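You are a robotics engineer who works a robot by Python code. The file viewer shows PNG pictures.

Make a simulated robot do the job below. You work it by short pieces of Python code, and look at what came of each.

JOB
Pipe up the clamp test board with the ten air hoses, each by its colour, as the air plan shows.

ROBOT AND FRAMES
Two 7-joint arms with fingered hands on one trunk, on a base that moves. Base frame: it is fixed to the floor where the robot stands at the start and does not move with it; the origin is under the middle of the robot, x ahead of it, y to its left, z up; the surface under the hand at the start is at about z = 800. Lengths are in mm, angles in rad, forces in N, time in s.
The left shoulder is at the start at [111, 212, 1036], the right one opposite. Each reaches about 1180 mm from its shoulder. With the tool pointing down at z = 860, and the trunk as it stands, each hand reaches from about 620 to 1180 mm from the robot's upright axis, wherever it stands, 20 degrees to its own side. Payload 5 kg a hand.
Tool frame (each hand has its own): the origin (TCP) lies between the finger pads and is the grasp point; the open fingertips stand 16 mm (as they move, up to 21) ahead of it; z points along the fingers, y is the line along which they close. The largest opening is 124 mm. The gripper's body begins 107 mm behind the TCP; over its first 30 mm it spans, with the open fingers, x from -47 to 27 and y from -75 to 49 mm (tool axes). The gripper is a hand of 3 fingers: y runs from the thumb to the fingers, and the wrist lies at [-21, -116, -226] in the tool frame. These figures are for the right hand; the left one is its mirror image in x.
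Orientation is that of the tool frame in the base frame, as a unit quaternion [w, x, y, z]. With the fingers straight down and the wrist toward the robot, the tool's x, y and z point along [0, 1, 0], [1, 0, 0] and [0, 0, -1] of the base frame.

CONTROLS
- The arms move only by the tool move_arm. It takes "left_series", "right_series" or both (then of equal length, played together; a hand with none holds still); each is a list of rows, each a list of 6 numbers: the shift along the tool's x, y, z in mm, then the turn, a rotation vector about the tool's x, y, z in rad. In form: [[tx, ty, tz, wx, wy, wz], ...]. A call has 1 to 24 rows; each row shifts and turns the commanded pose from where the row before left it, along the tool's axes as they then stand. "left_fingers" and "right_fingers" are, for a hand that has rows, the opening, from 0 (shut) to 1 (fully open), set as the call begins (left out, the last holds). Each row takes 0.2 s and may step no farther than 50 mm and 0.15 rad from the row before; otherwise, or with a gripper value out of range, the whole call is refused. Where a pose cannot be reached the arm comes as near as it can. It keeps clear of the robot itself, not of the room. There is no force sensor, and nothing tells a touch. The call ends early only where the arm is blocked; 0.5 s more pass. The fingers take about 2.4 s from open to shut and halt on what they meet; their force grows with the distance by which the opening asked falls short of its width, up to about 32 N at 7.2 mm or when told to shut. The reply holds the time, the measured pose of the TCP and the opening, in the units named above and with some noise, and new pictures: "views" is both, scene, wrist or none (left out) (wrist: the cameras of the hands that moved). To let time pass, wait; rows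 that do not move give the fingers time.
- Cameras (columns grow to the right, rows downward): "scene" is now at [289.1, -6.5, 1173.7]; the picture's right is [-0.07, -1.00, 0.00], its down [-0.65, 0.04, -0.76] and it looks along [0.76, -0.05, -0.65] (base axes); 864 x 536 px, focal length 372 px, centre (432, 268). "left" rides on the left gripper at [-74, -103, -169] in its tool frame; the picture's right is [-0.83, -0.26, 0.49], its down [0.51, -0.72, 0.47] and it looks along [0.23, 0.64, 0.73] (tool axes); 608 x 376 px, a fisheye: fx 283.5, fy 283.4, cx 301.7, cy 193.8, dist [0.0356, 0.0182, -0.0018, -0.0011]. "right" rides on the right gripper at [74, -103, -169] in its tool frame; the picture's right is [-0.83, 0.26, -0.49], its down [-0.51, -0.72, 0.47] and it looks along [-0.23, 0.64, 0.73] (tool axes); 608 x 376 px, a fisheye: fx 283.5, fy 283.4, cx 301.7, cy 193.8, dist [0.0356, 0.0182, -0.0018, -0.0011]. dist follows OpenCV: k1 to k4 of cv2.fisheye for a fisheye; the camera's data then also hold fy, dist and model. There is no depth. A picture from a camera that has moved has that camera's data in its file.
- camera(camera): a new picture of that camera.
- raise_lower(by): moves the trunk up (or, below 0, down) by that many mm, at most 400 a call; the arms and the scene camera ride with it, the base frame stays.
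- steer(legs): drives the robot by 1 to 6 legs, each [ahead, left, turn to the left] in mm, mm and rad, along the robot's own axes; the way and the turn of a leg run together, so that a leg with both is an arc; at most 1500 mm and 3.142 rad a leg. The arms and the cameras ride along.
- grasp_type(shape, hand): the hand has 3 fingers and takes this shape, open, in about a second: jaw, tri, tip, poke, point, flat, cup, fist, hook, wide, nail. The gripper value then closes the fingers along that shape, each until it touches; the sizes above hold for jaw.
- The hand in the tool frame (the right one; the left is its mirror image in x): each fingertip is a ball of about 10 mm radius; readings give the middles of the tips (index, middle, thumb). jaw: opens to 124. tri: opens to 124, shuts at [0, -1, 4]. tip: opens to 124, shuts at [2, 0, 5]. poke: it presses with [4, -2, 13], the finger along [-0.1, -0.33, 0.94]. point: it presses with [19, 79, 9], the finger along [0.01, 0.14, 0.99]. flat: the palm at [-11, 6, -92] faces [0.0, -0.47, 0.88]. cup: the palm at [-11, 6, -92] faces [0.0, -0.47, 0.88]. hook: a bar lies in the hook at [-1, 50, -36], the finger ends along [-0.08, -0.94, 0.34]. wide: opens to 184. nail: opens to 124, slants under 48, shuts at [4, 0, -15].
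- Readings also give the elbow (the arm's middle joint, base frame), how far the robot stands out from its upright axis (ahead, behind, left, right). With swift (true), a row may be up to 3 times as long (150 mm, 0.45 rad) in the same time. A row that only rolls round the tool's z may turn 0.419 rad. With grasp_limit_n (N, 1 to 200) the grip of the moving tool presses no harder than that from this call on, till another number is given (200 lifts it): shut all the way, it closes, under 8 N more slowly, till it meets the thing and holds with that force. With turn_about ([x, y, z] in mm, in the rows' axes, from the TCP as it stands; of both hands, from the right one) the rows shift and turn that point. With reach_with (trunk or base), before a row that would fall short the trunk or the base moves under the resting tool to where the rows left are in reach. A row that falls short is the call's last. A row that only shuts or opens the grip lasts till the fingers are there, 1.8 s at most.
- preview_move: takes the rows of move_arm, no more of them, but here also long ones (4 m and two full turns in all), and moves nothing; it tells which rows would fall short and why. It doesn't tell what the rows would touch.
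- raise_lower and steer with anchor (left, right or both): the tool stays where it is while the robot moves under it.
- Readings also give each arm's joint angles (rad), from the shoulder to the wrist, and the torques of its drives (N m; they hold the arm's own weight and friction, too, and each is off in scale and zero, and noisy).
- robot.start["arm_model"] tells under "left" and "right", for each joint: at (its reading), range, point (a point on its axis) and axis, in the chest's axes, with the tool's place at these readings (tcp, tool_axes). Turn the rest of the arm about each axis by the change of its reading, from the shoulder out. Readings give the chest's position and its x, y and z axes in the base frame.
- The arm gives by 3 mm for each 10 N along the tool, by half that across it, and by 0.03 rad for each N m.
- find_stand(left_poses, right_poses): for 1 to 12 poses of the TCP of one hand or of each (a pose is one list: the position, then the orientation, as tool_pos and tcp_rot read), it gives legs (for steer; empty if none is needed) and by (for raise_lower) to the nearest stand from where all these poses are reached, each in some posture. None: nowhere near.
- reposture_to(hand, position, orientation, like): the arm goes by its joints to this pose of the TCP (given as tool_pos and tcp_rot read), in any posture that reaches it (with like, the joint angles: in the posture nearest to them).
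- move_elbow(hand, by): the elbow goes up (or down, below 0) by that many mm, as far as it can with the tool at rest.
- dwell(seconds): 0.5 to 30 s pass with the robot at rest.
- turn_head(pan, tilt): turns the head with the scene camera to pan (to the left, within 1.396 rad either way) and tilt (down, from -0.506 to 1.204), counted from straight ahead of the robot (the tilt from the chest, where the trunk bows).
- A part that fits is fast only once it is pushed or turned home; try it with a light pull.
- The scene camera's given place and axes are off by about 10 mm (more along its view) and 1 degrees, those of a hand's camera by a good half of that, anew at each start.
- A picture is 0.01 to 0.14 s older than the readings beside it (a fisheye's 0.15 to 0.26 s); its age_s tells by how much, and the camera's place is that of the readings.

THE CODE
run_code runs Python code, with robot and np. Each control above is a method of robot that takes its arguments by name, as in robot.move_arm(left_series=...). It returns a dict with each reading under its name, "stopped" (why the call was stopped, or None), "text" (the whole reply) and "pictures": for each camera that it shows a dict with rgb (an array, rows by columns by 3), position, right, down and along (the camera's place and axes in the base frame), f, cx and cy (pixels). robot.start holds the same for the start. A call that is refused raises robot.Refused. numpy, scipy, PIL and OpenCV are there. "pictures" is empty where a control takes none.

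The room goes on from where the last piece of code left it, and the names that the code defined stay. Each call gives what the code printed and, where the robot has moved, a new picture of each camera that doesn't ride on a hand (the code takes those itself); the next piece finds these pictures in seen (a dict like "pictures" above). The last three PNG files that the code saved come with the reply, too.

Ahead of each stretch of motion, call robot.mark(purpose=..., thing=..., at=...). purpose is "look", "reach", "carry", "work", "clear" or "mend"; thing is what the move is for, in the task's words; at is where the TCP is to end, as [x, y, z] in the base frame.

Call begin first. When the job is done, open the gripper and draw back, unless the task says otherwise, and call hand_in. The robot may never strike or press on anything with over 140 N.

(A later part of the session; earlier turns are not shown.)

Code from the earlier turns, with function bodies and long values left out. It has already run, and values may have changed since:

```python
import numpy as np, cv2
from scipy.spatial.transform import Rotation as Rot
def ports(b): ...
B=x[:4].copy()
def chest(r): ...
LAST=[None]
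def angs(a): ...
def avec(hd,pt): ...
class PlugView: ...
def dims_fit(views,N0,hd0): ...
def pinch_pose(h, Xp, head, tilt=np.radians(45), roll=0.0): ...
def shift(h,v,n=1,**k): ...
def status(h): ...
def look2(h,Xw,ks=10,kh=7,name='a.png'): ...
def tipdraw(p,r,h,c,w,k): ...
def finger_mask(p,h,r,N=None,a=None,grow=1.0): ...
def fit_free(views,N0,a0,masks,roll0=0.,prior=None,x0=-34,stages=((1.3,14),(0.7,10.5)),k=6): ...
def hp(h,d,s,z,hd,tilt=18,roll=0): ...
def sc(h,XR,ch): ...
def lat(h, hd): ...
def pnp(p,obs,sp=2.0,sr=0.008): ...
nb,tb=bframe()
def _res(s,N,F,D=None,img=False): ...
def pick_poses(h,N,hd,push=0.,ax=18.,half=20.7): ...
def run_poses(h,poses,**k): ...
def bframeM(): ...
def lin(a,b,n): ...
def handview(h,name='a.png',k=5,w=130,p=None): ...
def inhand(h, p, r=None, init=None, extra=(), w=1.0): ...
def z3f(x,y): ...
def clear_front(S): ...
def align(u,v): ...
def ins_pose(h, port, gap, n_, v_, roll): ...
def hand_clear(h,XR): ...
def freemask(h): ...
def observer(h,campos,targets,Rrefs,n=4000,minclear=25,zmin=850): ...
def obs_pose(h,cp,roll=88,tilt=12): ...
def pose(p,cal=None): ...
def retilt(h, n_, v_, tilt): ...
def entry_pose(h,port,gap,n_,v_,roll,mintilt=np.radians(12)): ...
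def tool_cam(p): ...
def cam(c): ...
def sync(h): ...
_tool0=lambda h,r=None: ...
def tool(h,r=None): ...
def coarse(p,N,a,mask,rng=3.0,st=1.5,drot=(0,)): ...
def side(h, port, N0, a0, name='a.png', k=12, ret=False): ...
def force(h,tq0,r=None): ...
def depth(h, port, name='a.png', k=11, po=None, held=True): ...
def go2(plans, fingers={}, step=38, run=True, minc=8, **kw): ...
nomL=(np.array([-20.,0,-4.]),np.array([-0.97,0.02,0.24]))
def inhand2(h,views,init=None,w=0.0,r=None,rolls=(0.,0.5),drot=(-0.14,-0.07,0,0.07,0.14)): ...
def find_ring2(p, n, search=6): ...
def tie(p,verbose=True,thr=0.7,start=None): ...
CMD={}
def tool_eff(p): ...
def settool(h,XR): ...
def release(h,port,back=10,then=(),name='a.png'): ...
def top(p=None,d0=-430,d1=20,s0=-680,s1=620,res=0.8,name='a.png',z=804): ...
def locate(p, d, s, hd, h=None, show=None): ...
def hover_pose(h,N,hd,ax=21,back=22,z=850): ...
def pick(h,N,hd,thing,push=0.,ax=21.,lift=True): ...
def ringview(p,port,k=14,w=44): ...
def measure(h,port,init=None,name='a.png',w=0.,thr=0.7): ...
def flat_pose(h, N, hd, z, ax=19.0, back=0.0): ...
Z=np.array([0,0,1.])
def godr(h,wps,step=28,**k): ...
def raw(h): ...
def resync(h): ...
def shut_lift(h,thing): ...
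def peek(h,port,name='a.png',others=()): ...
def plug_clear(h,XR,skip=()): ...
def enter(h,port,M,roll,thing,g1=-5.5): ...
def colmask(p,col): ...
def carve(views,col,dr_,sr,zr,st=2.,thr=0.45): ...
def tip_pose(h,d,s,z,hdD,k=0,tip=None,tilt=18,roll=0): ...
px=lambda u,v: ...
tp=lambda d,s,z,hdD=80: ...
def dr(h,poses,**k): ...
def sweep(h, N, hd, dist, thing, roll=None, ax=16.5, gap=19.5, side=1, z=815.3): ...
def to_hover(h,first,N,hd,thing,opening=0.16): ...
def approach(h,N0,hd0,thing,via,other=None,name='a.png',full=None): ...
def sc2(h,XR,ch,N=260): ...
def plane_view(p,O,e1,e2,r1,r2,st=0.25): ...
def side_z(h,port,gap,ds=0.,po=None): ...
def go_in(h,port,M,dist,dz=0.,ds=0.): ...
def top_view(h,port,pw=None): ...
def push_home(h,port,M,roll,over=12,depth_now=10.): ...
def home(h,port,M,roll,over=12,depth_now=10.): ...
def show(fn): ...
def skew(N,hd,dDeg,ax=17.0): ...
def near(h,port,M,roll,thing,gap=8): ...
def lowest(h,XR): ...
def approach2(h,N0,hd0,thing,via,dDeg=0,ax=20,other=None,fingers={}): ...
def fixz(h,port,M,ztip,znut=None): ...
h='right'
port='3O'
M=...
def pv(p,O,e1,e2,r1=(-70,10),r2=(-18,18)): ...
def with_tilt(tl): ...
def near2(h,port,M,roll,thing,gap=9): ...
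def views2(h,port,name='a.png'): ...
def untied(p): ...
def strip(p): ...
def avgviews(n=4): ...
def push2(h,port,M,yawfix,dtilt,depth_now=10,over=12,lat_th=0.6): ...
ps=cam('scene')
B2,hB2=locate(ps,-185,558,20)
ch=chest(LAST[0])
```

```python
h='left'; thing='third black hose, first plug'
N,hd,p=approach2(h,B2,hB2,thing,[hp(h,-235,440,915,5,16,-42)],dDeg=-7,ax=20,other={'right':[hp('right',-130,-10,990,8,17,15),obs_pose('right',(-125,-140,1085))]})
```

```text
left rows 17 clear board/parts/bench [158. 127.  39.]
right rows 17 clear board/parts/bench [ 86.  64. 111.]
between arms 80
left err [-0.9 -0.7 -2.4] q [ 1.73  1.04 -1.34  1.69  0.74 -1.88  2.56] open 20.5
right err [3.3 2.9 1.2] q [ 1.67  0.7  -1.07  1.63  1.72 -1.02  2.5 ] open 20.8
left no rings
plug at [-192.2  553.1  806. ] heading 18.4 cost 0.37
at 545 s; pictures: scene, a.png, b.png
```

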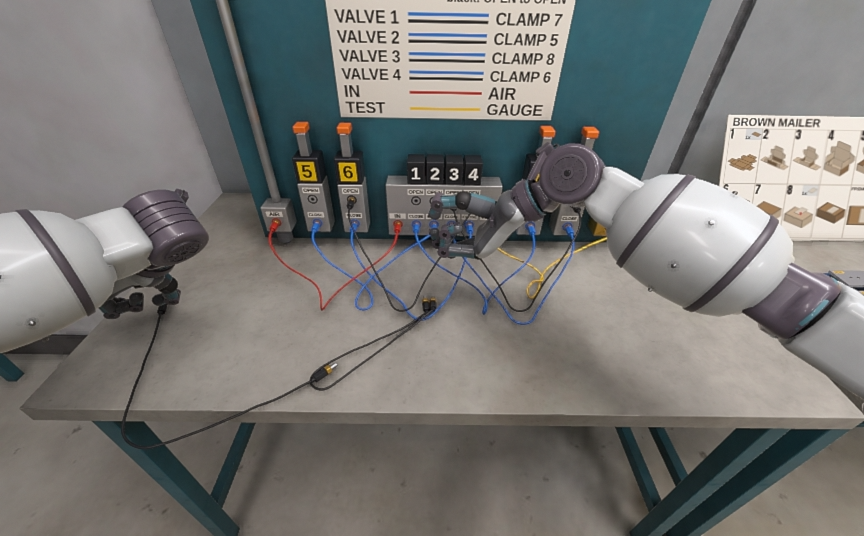

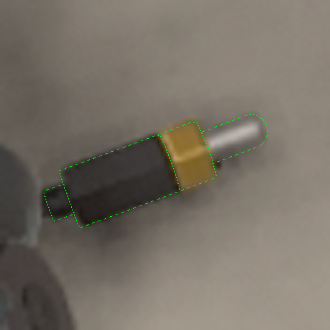

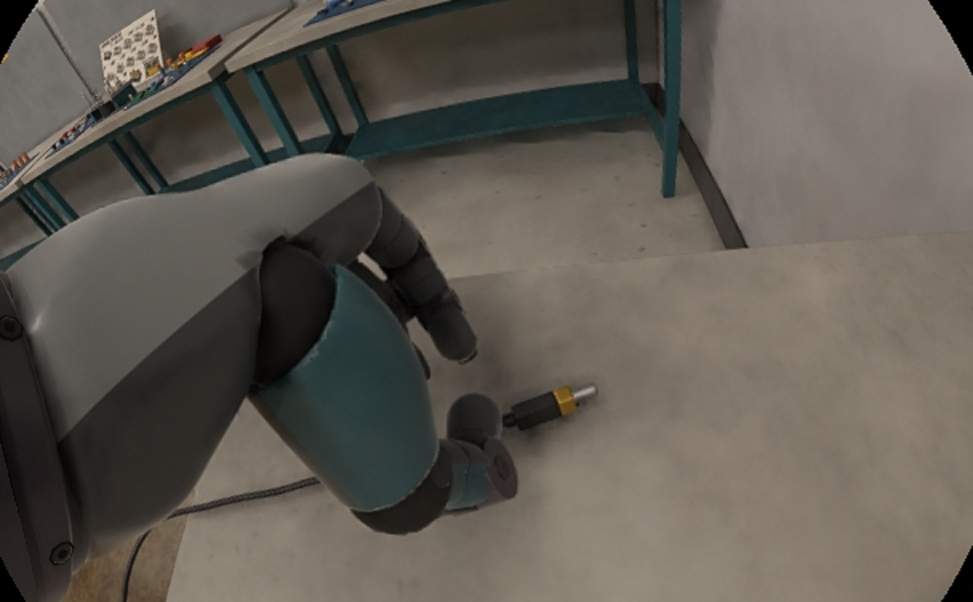

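```python
N2,hd2=skew(N,hd,-5,ax=20.5)
r=pick(h,N2,hd2,thing)
handview(h)
```

```text
shut: open 8.0 tips [-5.8, 13.3, -13.9] [-2.3, -16.7, -16.8]
lifted: open 5.5
at 549 s; pictures: scene, a.png
```

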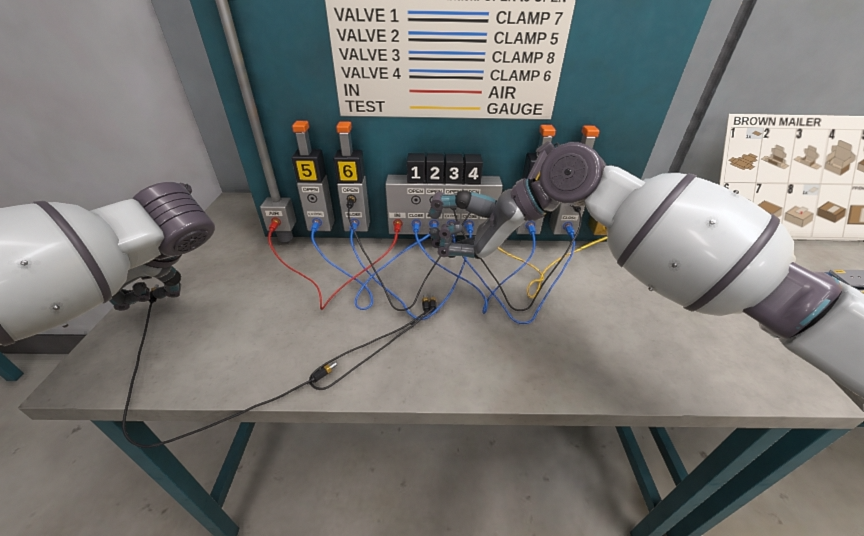

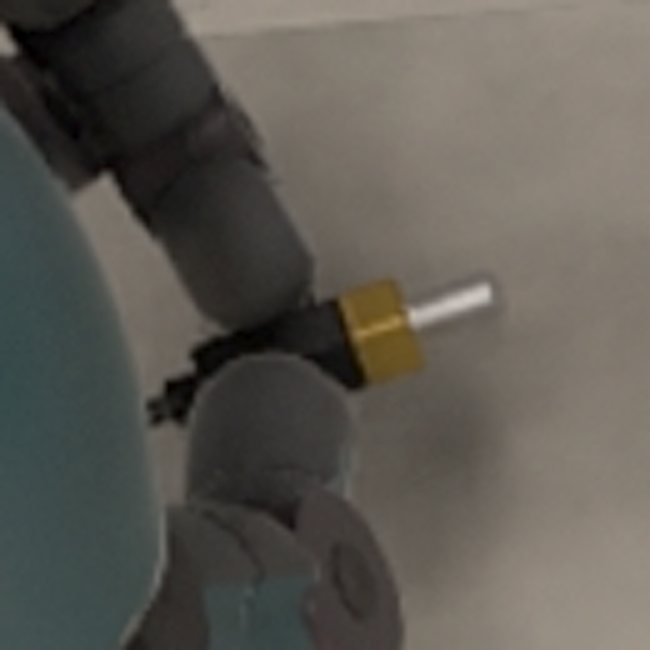

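```python
T=hp(h,-245,720,1145,-15,18,-30)
robot.mark(purpose='carry',thing='third black hose, out of the last hose loop',at=T[0].tolist())
r=go2({h:[hp(h,-222,585,980,0,18,-12),hp(h,-238,635,1105,-10,18,-24),T]},grasp_limit_n=18,step=36)
ps=cam('scene'); tie(ps); top(ps,-450,-100,-60,660,0.5,'a.png')
```

```text
left rows 12 clear board/parts/bench [187. 163.  53.]
between arms 330
left err [-0.3 -1.3 -4.7] q [ 2.07  1.23 -1.05  1.26  1.26 -1.8   1.54] open 5.4
scene rings ['5O', '1O'] rms 0.00 cal [  0.9 -11.5  11.5] [ 0.27  0.51 -0.74]
at 552 s; pictures: scene, a.png
```

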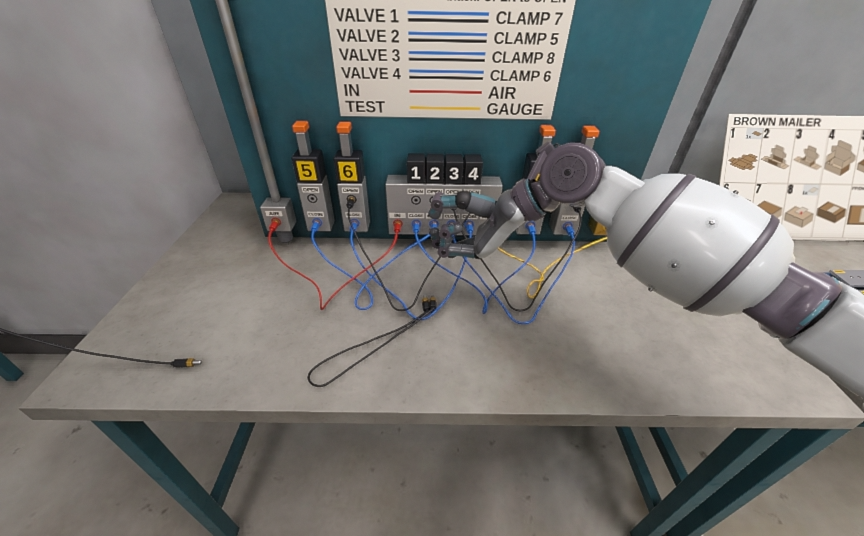

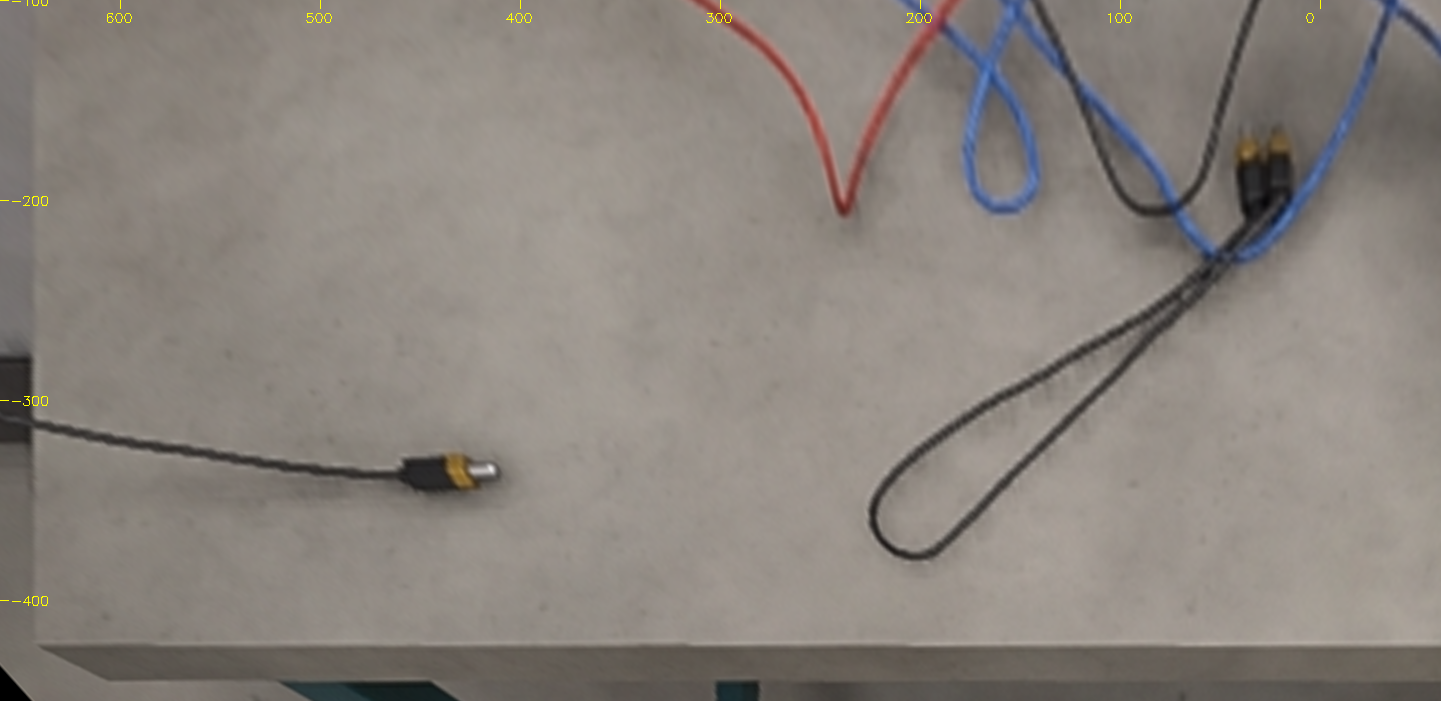

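```python
port='5O'; roll=-40; P=ports(B)[port]
E=ins_pose(h,port,28,*nomL,roll)
robot.mark(purpose='carry',thing=thing+' to clamp 5 OPEN',at=E[0].tolist())
r=go2({h:[hp(h,-222,665,1015,-12,18,-33),hp(h,-175,555,950,-8,18,-37),hp(h,-125,380,940,-3,18,-40),E]},grasp_limit_n=15)
if r:
    M=measure(h,port)
    ps=cam('scene'); tie(ps); top(ps,-450,-100,-60,660,0.6,'b.png')
```

```text
left rows 17 clear board/parts/bench [ 58.  40. 111.]
between arms 231
left err [ 1.4 -1.2  3.4] q [ 1.88  0.69 -1.16  1.29  1.25 -1.56  2.23] open 5.4
in hand: nut [-21.9  -0.9  -1.8] axis [-0.97 -0.02  0.24] seat [-4.5 -0.4 -6.1] roll 15 cost 4.09 | yaw -1.9 pitch 1.4 | one-view tip off [-0.1 -0.1 -0.4]
  rings ['5O'] 3 tip from 5O [-24.2  -3.4   2.9]
scene no rings
at 555 s; pictures: scene, a.png, b.png
```

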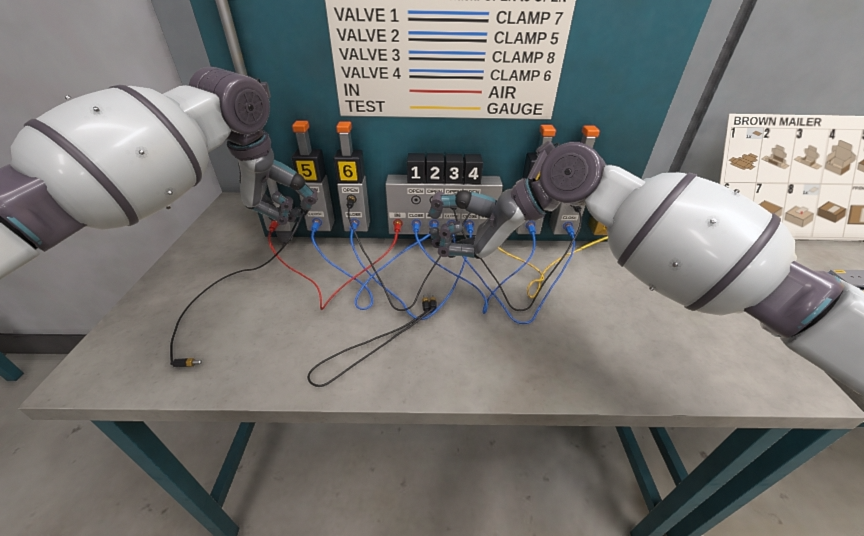

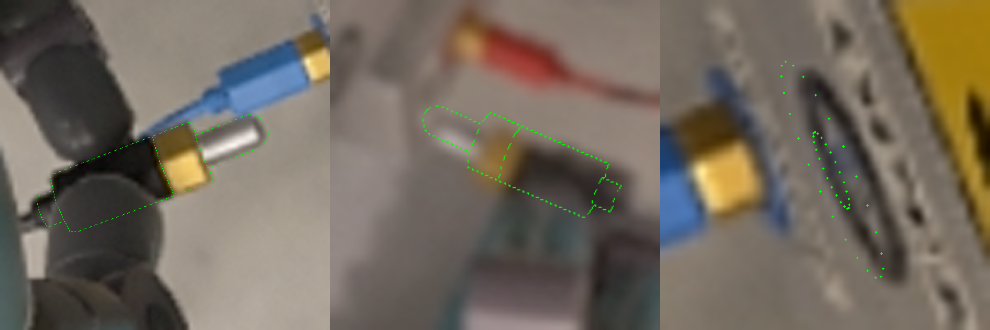

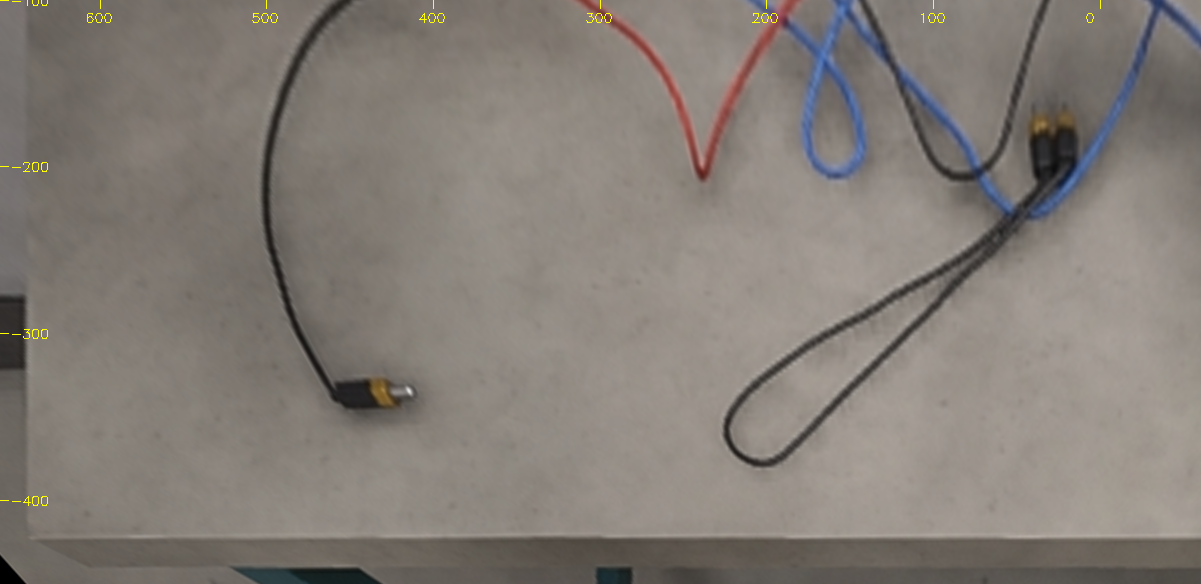

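```python
X,R=CMD[h]; CMD[h]=(X+2.0*Z-1.0*nb+0.6*tb,R); settool(h,CMD[h])
pw,po=near2(h,port,M,roll,thing,gap=8)
```

```text
rings 0 3 cams [ -14.  314. 1126.] [-123. -134. 1087.]
at 556 s; pictures: scene, a.png
```

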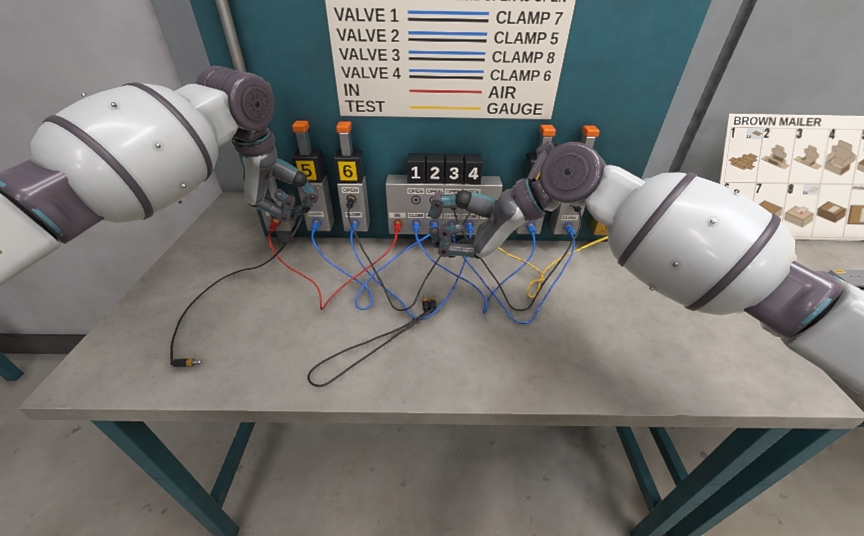

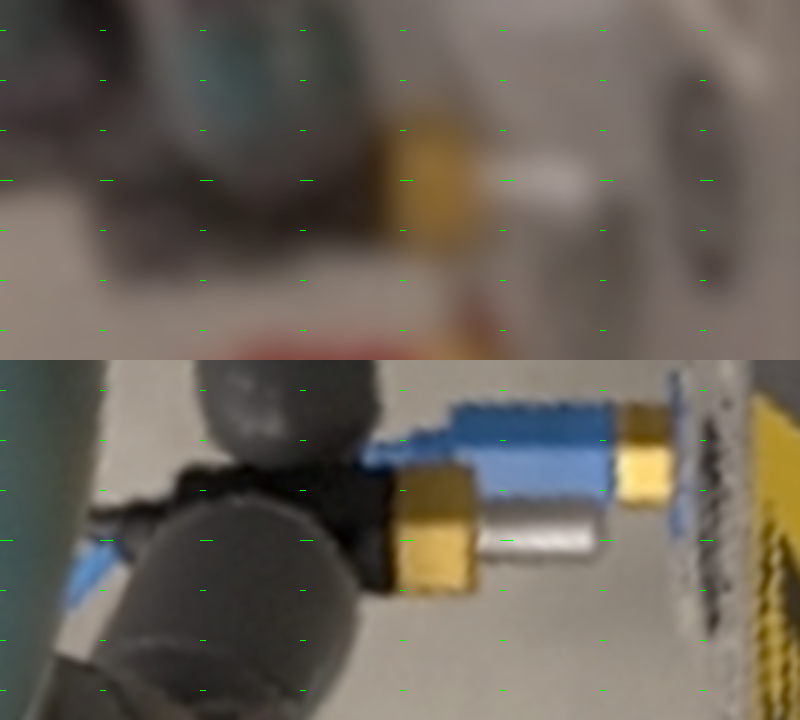

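```python
F,d=go_in(h,port,M,15.5,dz=0.5,ds=0.0)
pw,po=views2(h,port,'b.png')
```

```text
entered: F [ 4.   0.2 -0.4]
  depth: nut 9.0 mm before the face, pitch -3, cost 1.22
rings 0 2 cams [   1.  314. 1126.] [-123. -134. 1088.]
at 557 s; pictures: scene, a.png, b.png
```

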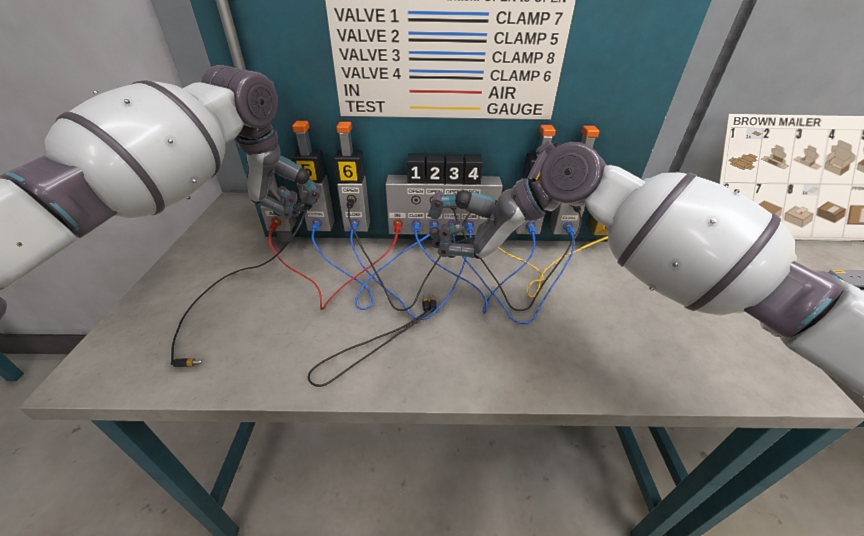

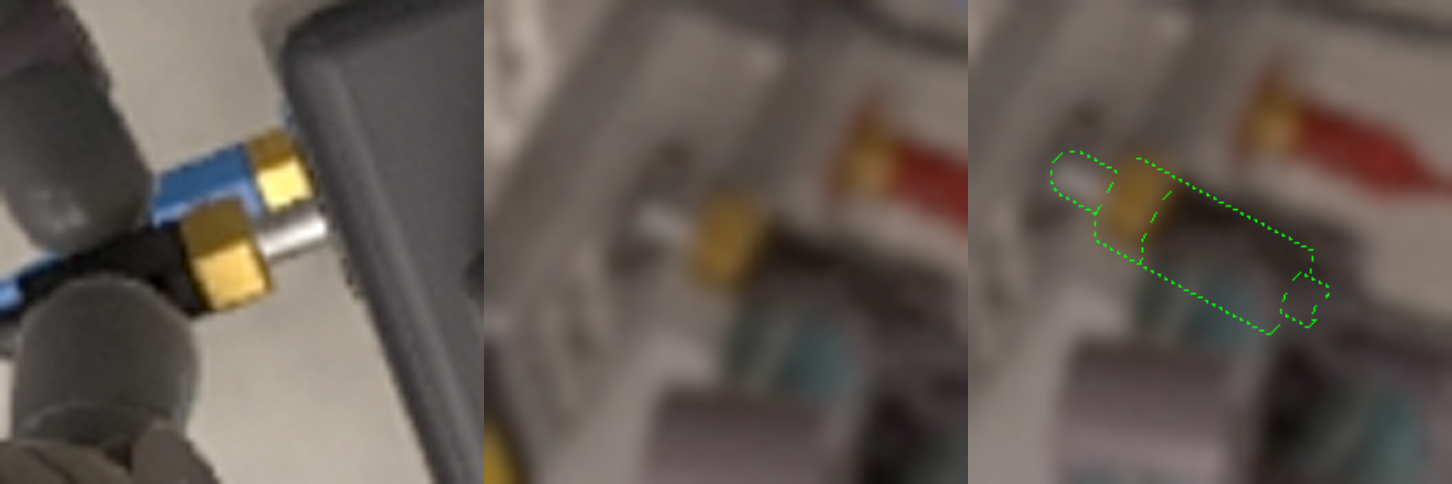

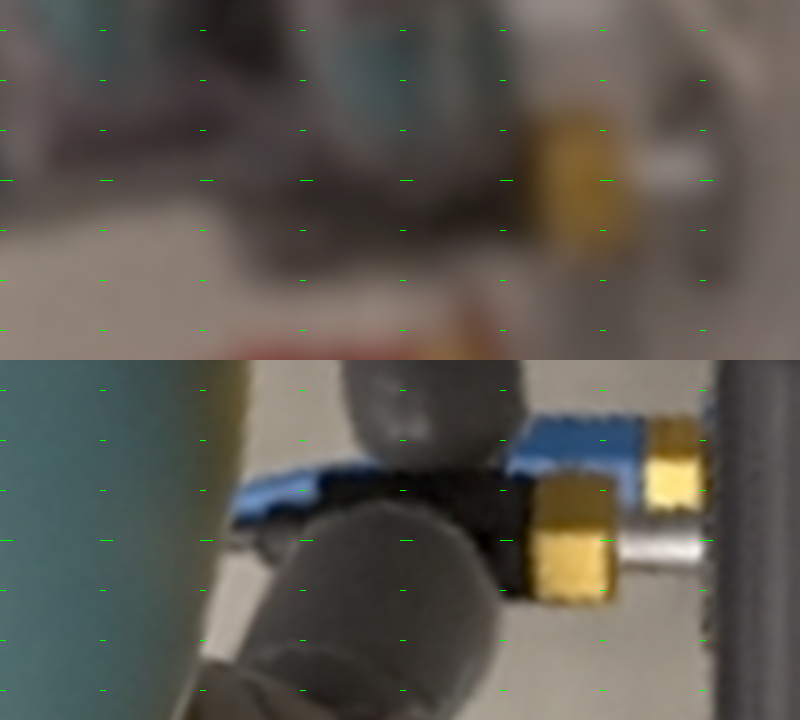

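```python
F,d=home(h,port,M,roll,over=12,depth_now=9.3)
pw,po=views2(h,port,'b.png')
```

```text
offset [1.3 0.  0.5]
half way: F [12.2  0.6  1.3]
pushed: F [23.  -1.3  2.3] tips [-6.9, 11.6, -13.0] [-0.7, -12.9, -15.6]
  depth: nut 1.5 mm before the face, pitch -3, cost 1.15
rings 0 3 cams [  12.  314. 1127.] [-125. -134. 1090.]
at 559 s; pictures: scene, a.png, b.png
```

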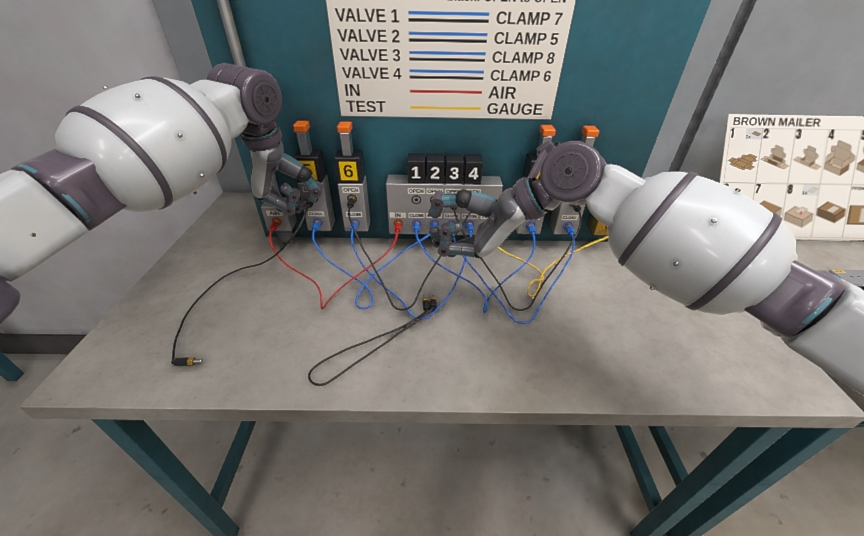

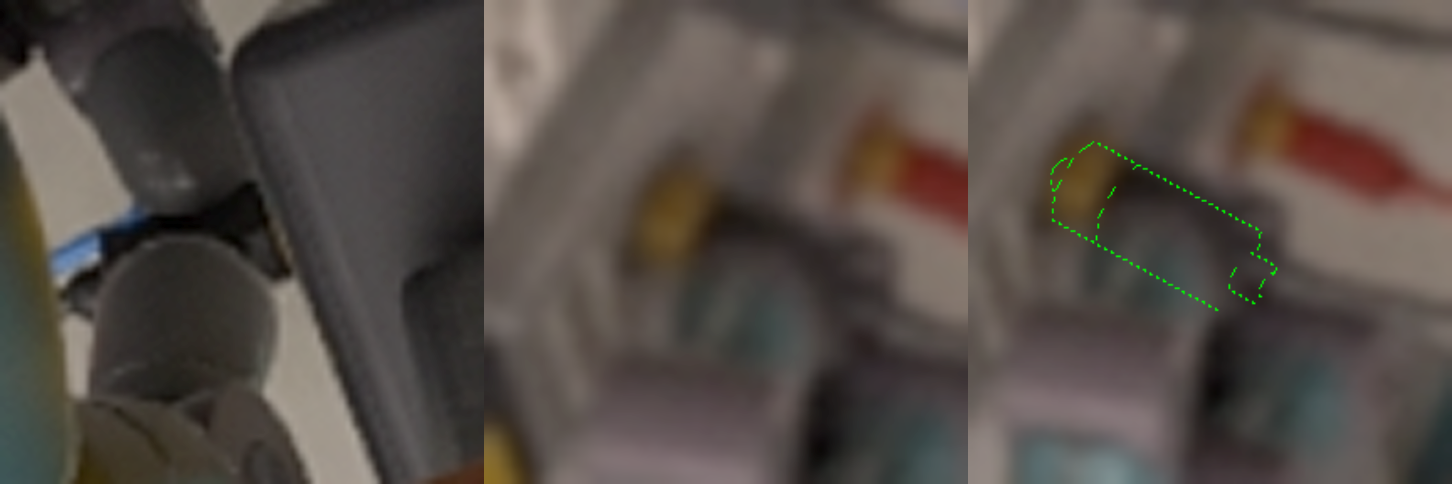

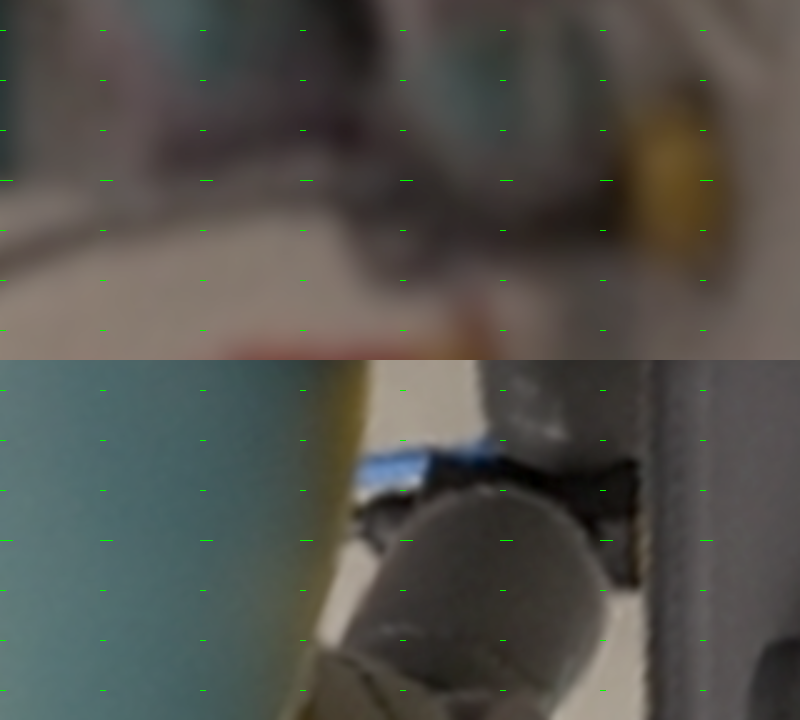

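```python
release(h,port,back=10.5)
CMD[h]=LAST[0][h+'_raw']; settool(h,CMD[h])
ps=cam('scene'); tie(ps); top(ps,-450,-100,-60,660,0.6,'b.png')
B1,hB1=locate(ps,-335,424,-88)
```

```text
unloaded F [-0.5 -3.1  0.7] opened 21.2
  depth: nut -0.0 mm before the face, pitch -3, cost 1.20
  depth: nut -1.0 mm before the face, pitch -3, cost 2.15
scene no rings
plug at [-336.3  423.4  806. ] heading -87.6 cost 1.06
at 563 s; pictures: scene, a.png, b.png
```

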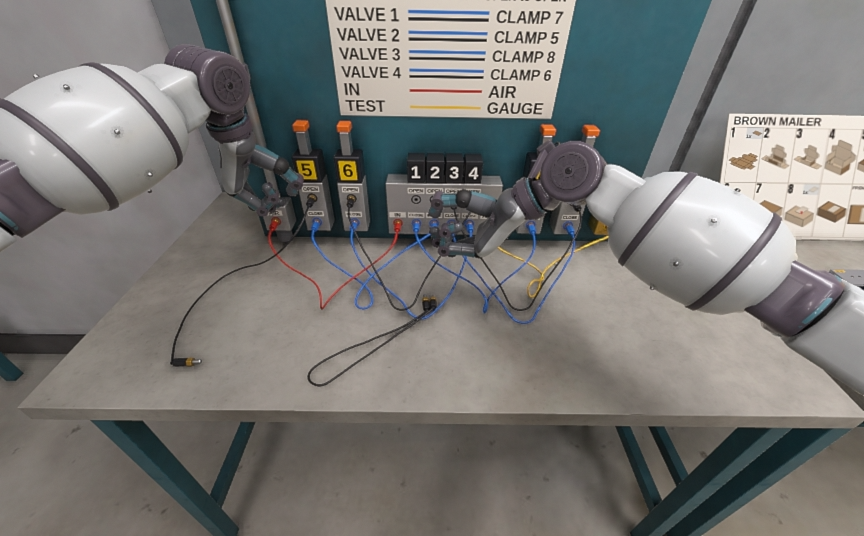

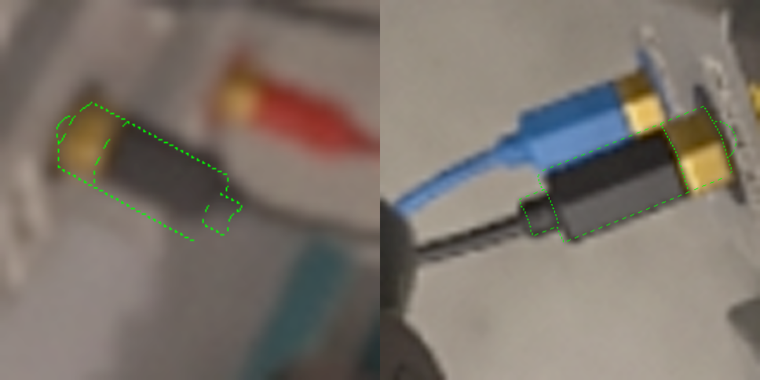

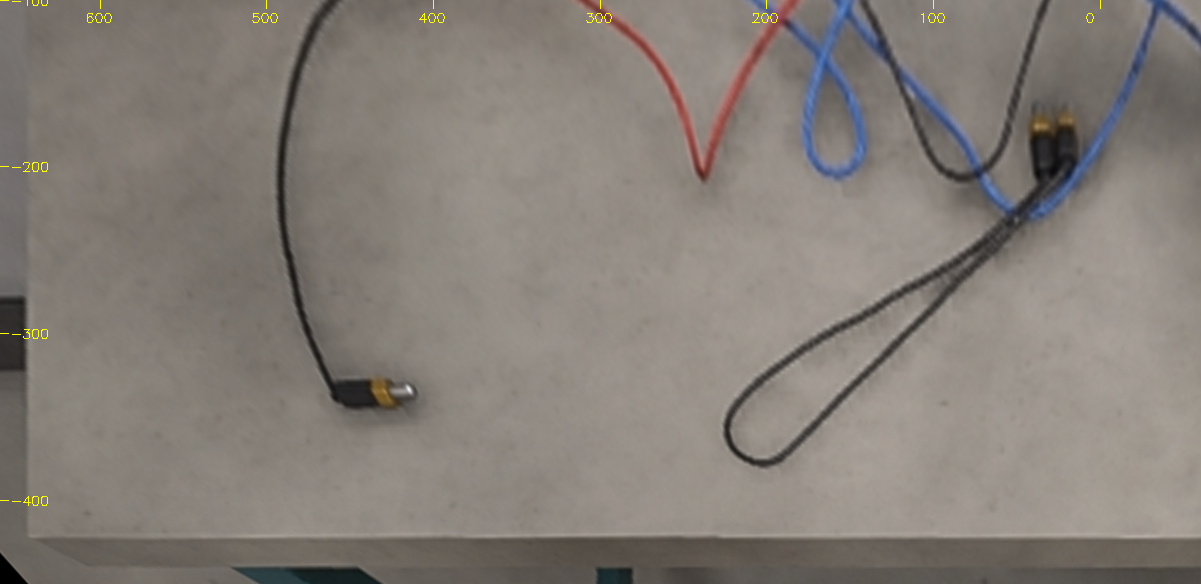

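```python
h='left'; thing='third black hose, second plug'
N,hd,p=approach2(h,B1,hB1,thing,[hp(h,-190,385,955,-25,18,-28),hp(h,-305,450,895,-72,18,-6)],dDeg=-4,ax=20,other={'right':[obs_pose('right',(-125,-400,1085))]})
```

```text
left rows 16 clear board/parts/bench [74. 39. 39.]
right rows 16 clear board/parts/bench [150. 112. 111.]
between arms 268
left err [ 4.3  1.3 -0. ] q [ 1.57  1.51 -1.3   2.    1.18 -0.64  0.85] open 21.3
right err [ 0.8 -2.5 -0.2] q [ 1.57  0.99 -0.91  1.48  2.03 -1.24  2.06] open 20.8
left no rings
plug at [-335.2  424.5  806. ] heading -86.0 cost 0.62
at 566 s; pictures: scene, a.png, b.png
```

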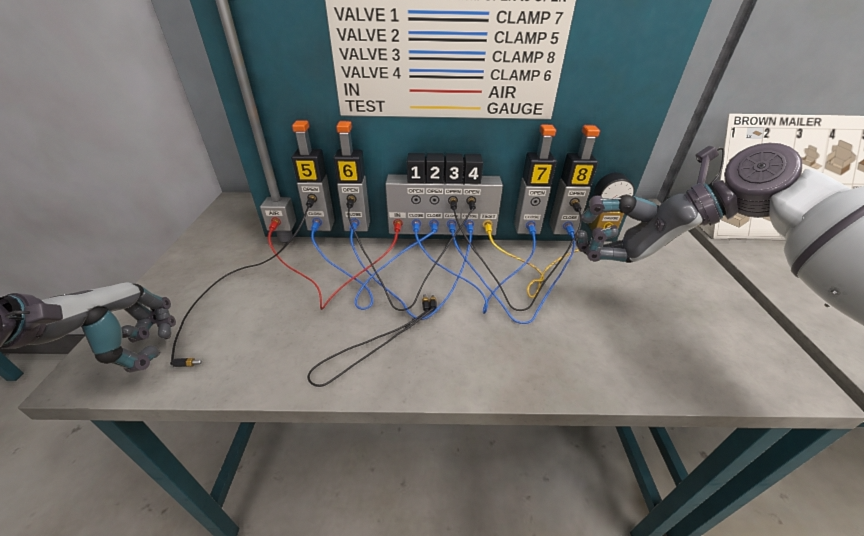

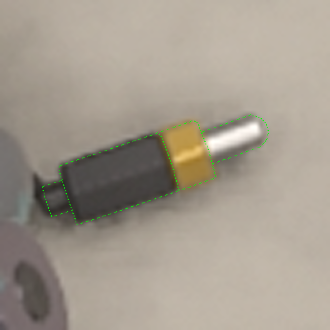

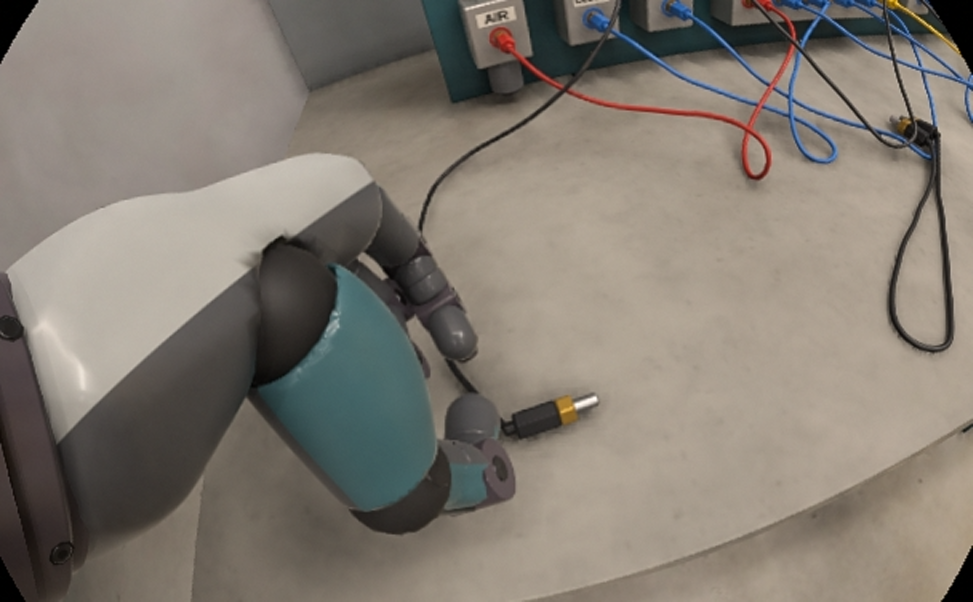

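```python
N2,hd2=skew(N,hd,-3,ax=20)
r=pick(h,N2,hd2,thing)
handview(h)
```

```text
shut: open 9.4 tips [-5.6, 12.9, -15.6] [-3.3, -16.8, -17.3]
lifted: open 5.8
at 570 s; pictures: scene, a.png
```

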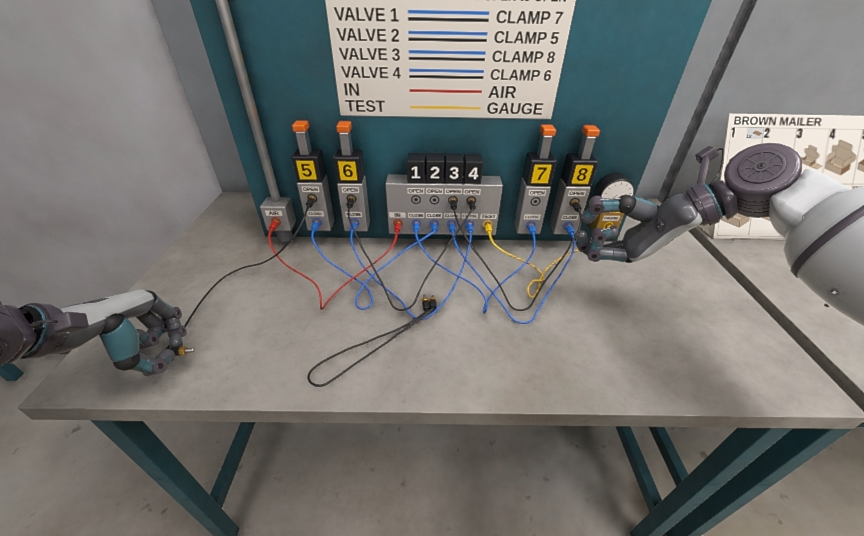

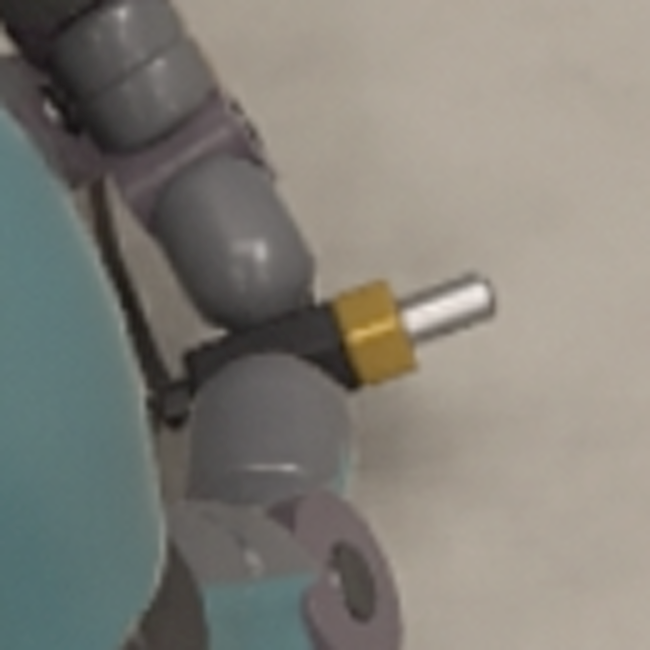

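```python
port='2O'; roll=-43; P=ports(B)[port]
E=ins_pose(h,port,28,*nomL,roll)
robot.mark(purpose='carry',thing=thing+' to valve 2 OPEN',at=E[0].tolist())
r=go2({h:[hp(h,-360,385,905,-75,18,-4),hp(h,-360,215,940,-42,18,-17),hp(h,-265,55,950,-12,18,-35),hp(h,-140,20,945,0,18,-43),E]},grasp_limit_n=15)
if r: M=measure(h,port)
```

```text
left rows 20 clear board/parts/bench [58. 47. 50.]
between arms 211
left err [2.8 0.2 2.2] q [ 1.87  0.33 -1.14  1.24  1.13 -1.6   2.51] open 3.7
in hand: nut [-20.5  -0.5  -2.1] axis [-0.95  0.01  0.29] seat [-4.5 -0.7 -7. ] roll 10 cost 2.55 | yaw -2.3 pitch -2.3 | one-view tip off [0.2 0.3 1.5]
  rings ['1O', '2O'] 2 tip from 2O [-26.4  -3.4   0.2]
at 574 s; pictures: scene, a.png
```

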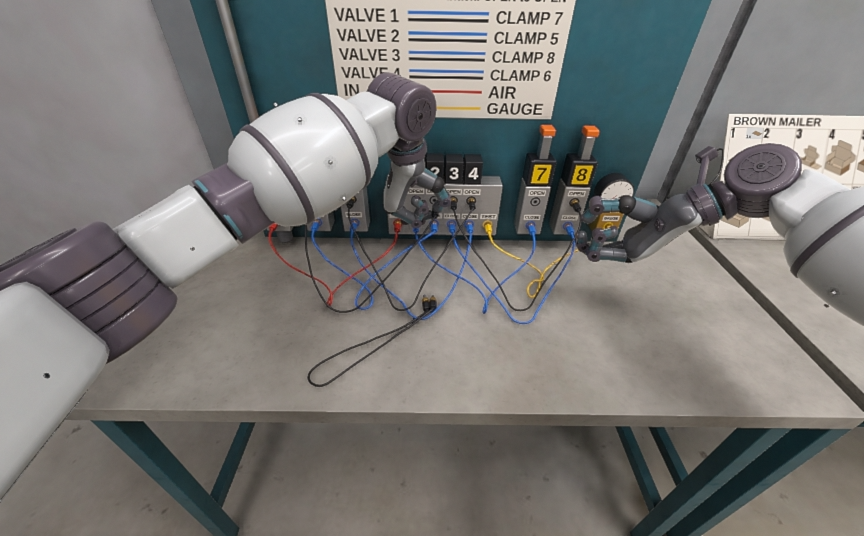

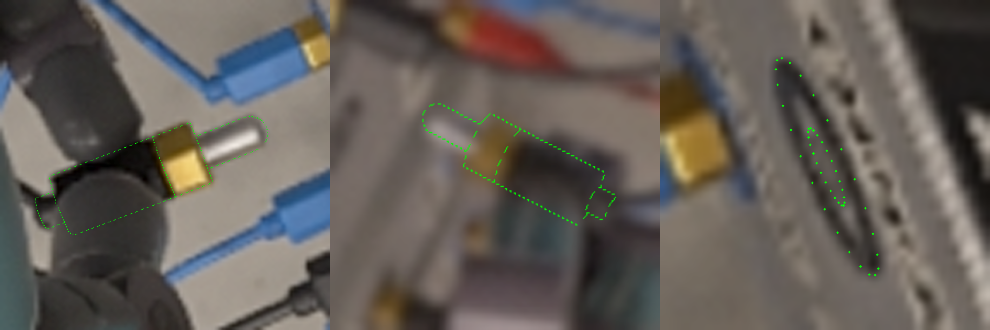

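```python
pw,po=near2(h,port,M,roll,thing,gap=8)
```

```text
rings 2 2 cams [ -27.   58. 1128.] [-124. -400. 1084.]
at 575 s; pictures: scene, a.png
```

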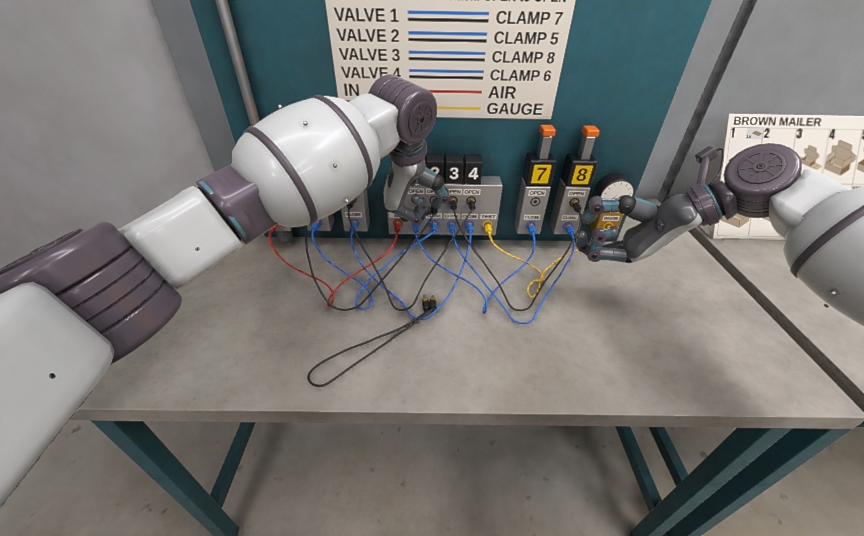

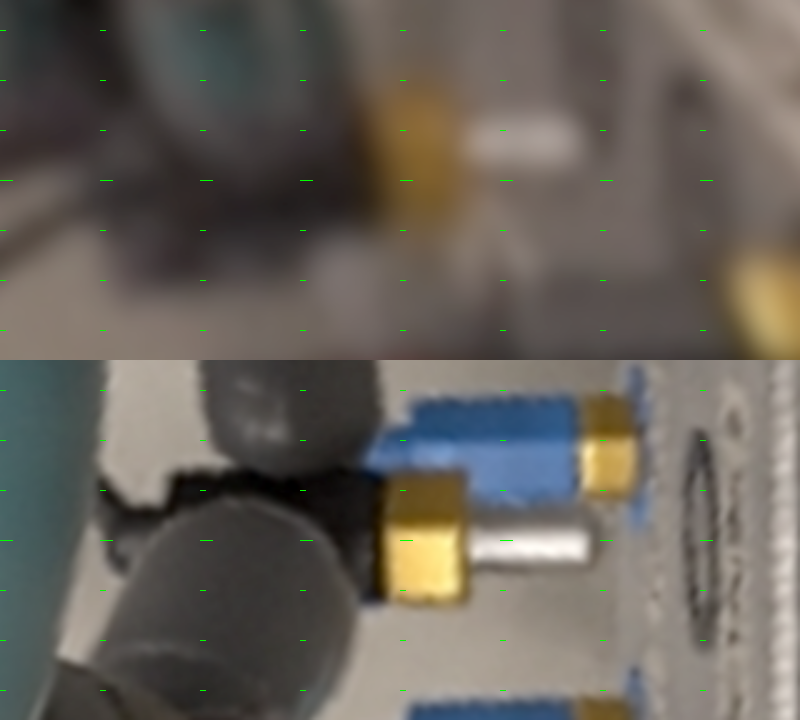

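```python
def setplug(h,port,M,gap,s,z,yaw,pitch):
    X,R=CMD[h]; T=ports(B)[port]-gap*nb+s*tb+z*Z; a=avec(B[3]+np.radians(yaw),np.radians(pitch))
    M['v']=R.T@a; M['n']=R.T@(T-14*a-X); print(M['n'].round(1),M['v'].round(3))
setplug(h,port,M,9.5,0.6,3.5,0,3.5)
pw,po=near2(h,port,M,roll,thing,gap=4)
```

```text
[-19.8  -1.8  -4.7] [-0.97 -0.03  0.25]
rings 0 2 cams [  -8.   60. 1122.] [-124. -400. 1084.]
at 576 s; pictures: scene, a.png
```

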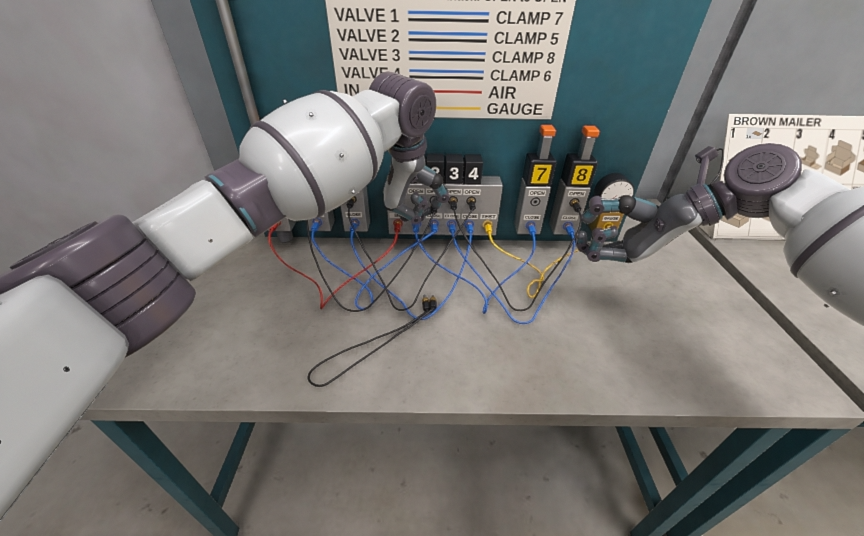

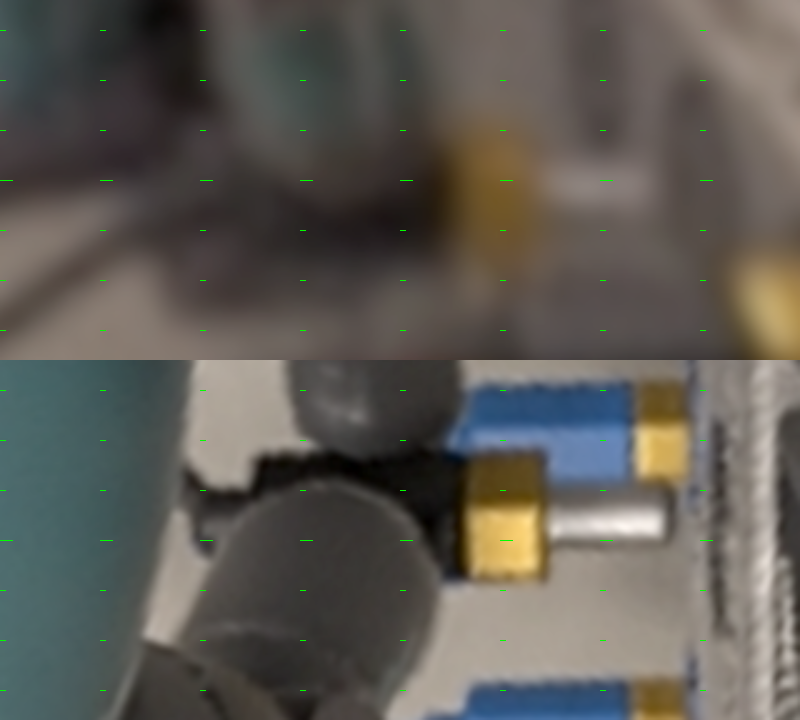

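```python
X,R=CMD[h]; dv=-1.1*tb+1.3*Z
robot.mark(purpose='work',thing=thing+' into '+port,at=(X+dv+9*nb).tolist())
dr(h,[(X+dv+1.0*nb,R),(X+dv+5*nb,R),(X+dv+9*nb,R)])
print(force(h,M['tq']).round(1))
pw,po=views2(h,port)
```

```text
[ 3.2  0.4 -0.8]
rings 0 2 cams [  -2.   58. 1124.] [-124. -399. 1084.]
at 577 s; pictures: scene, a.png
```

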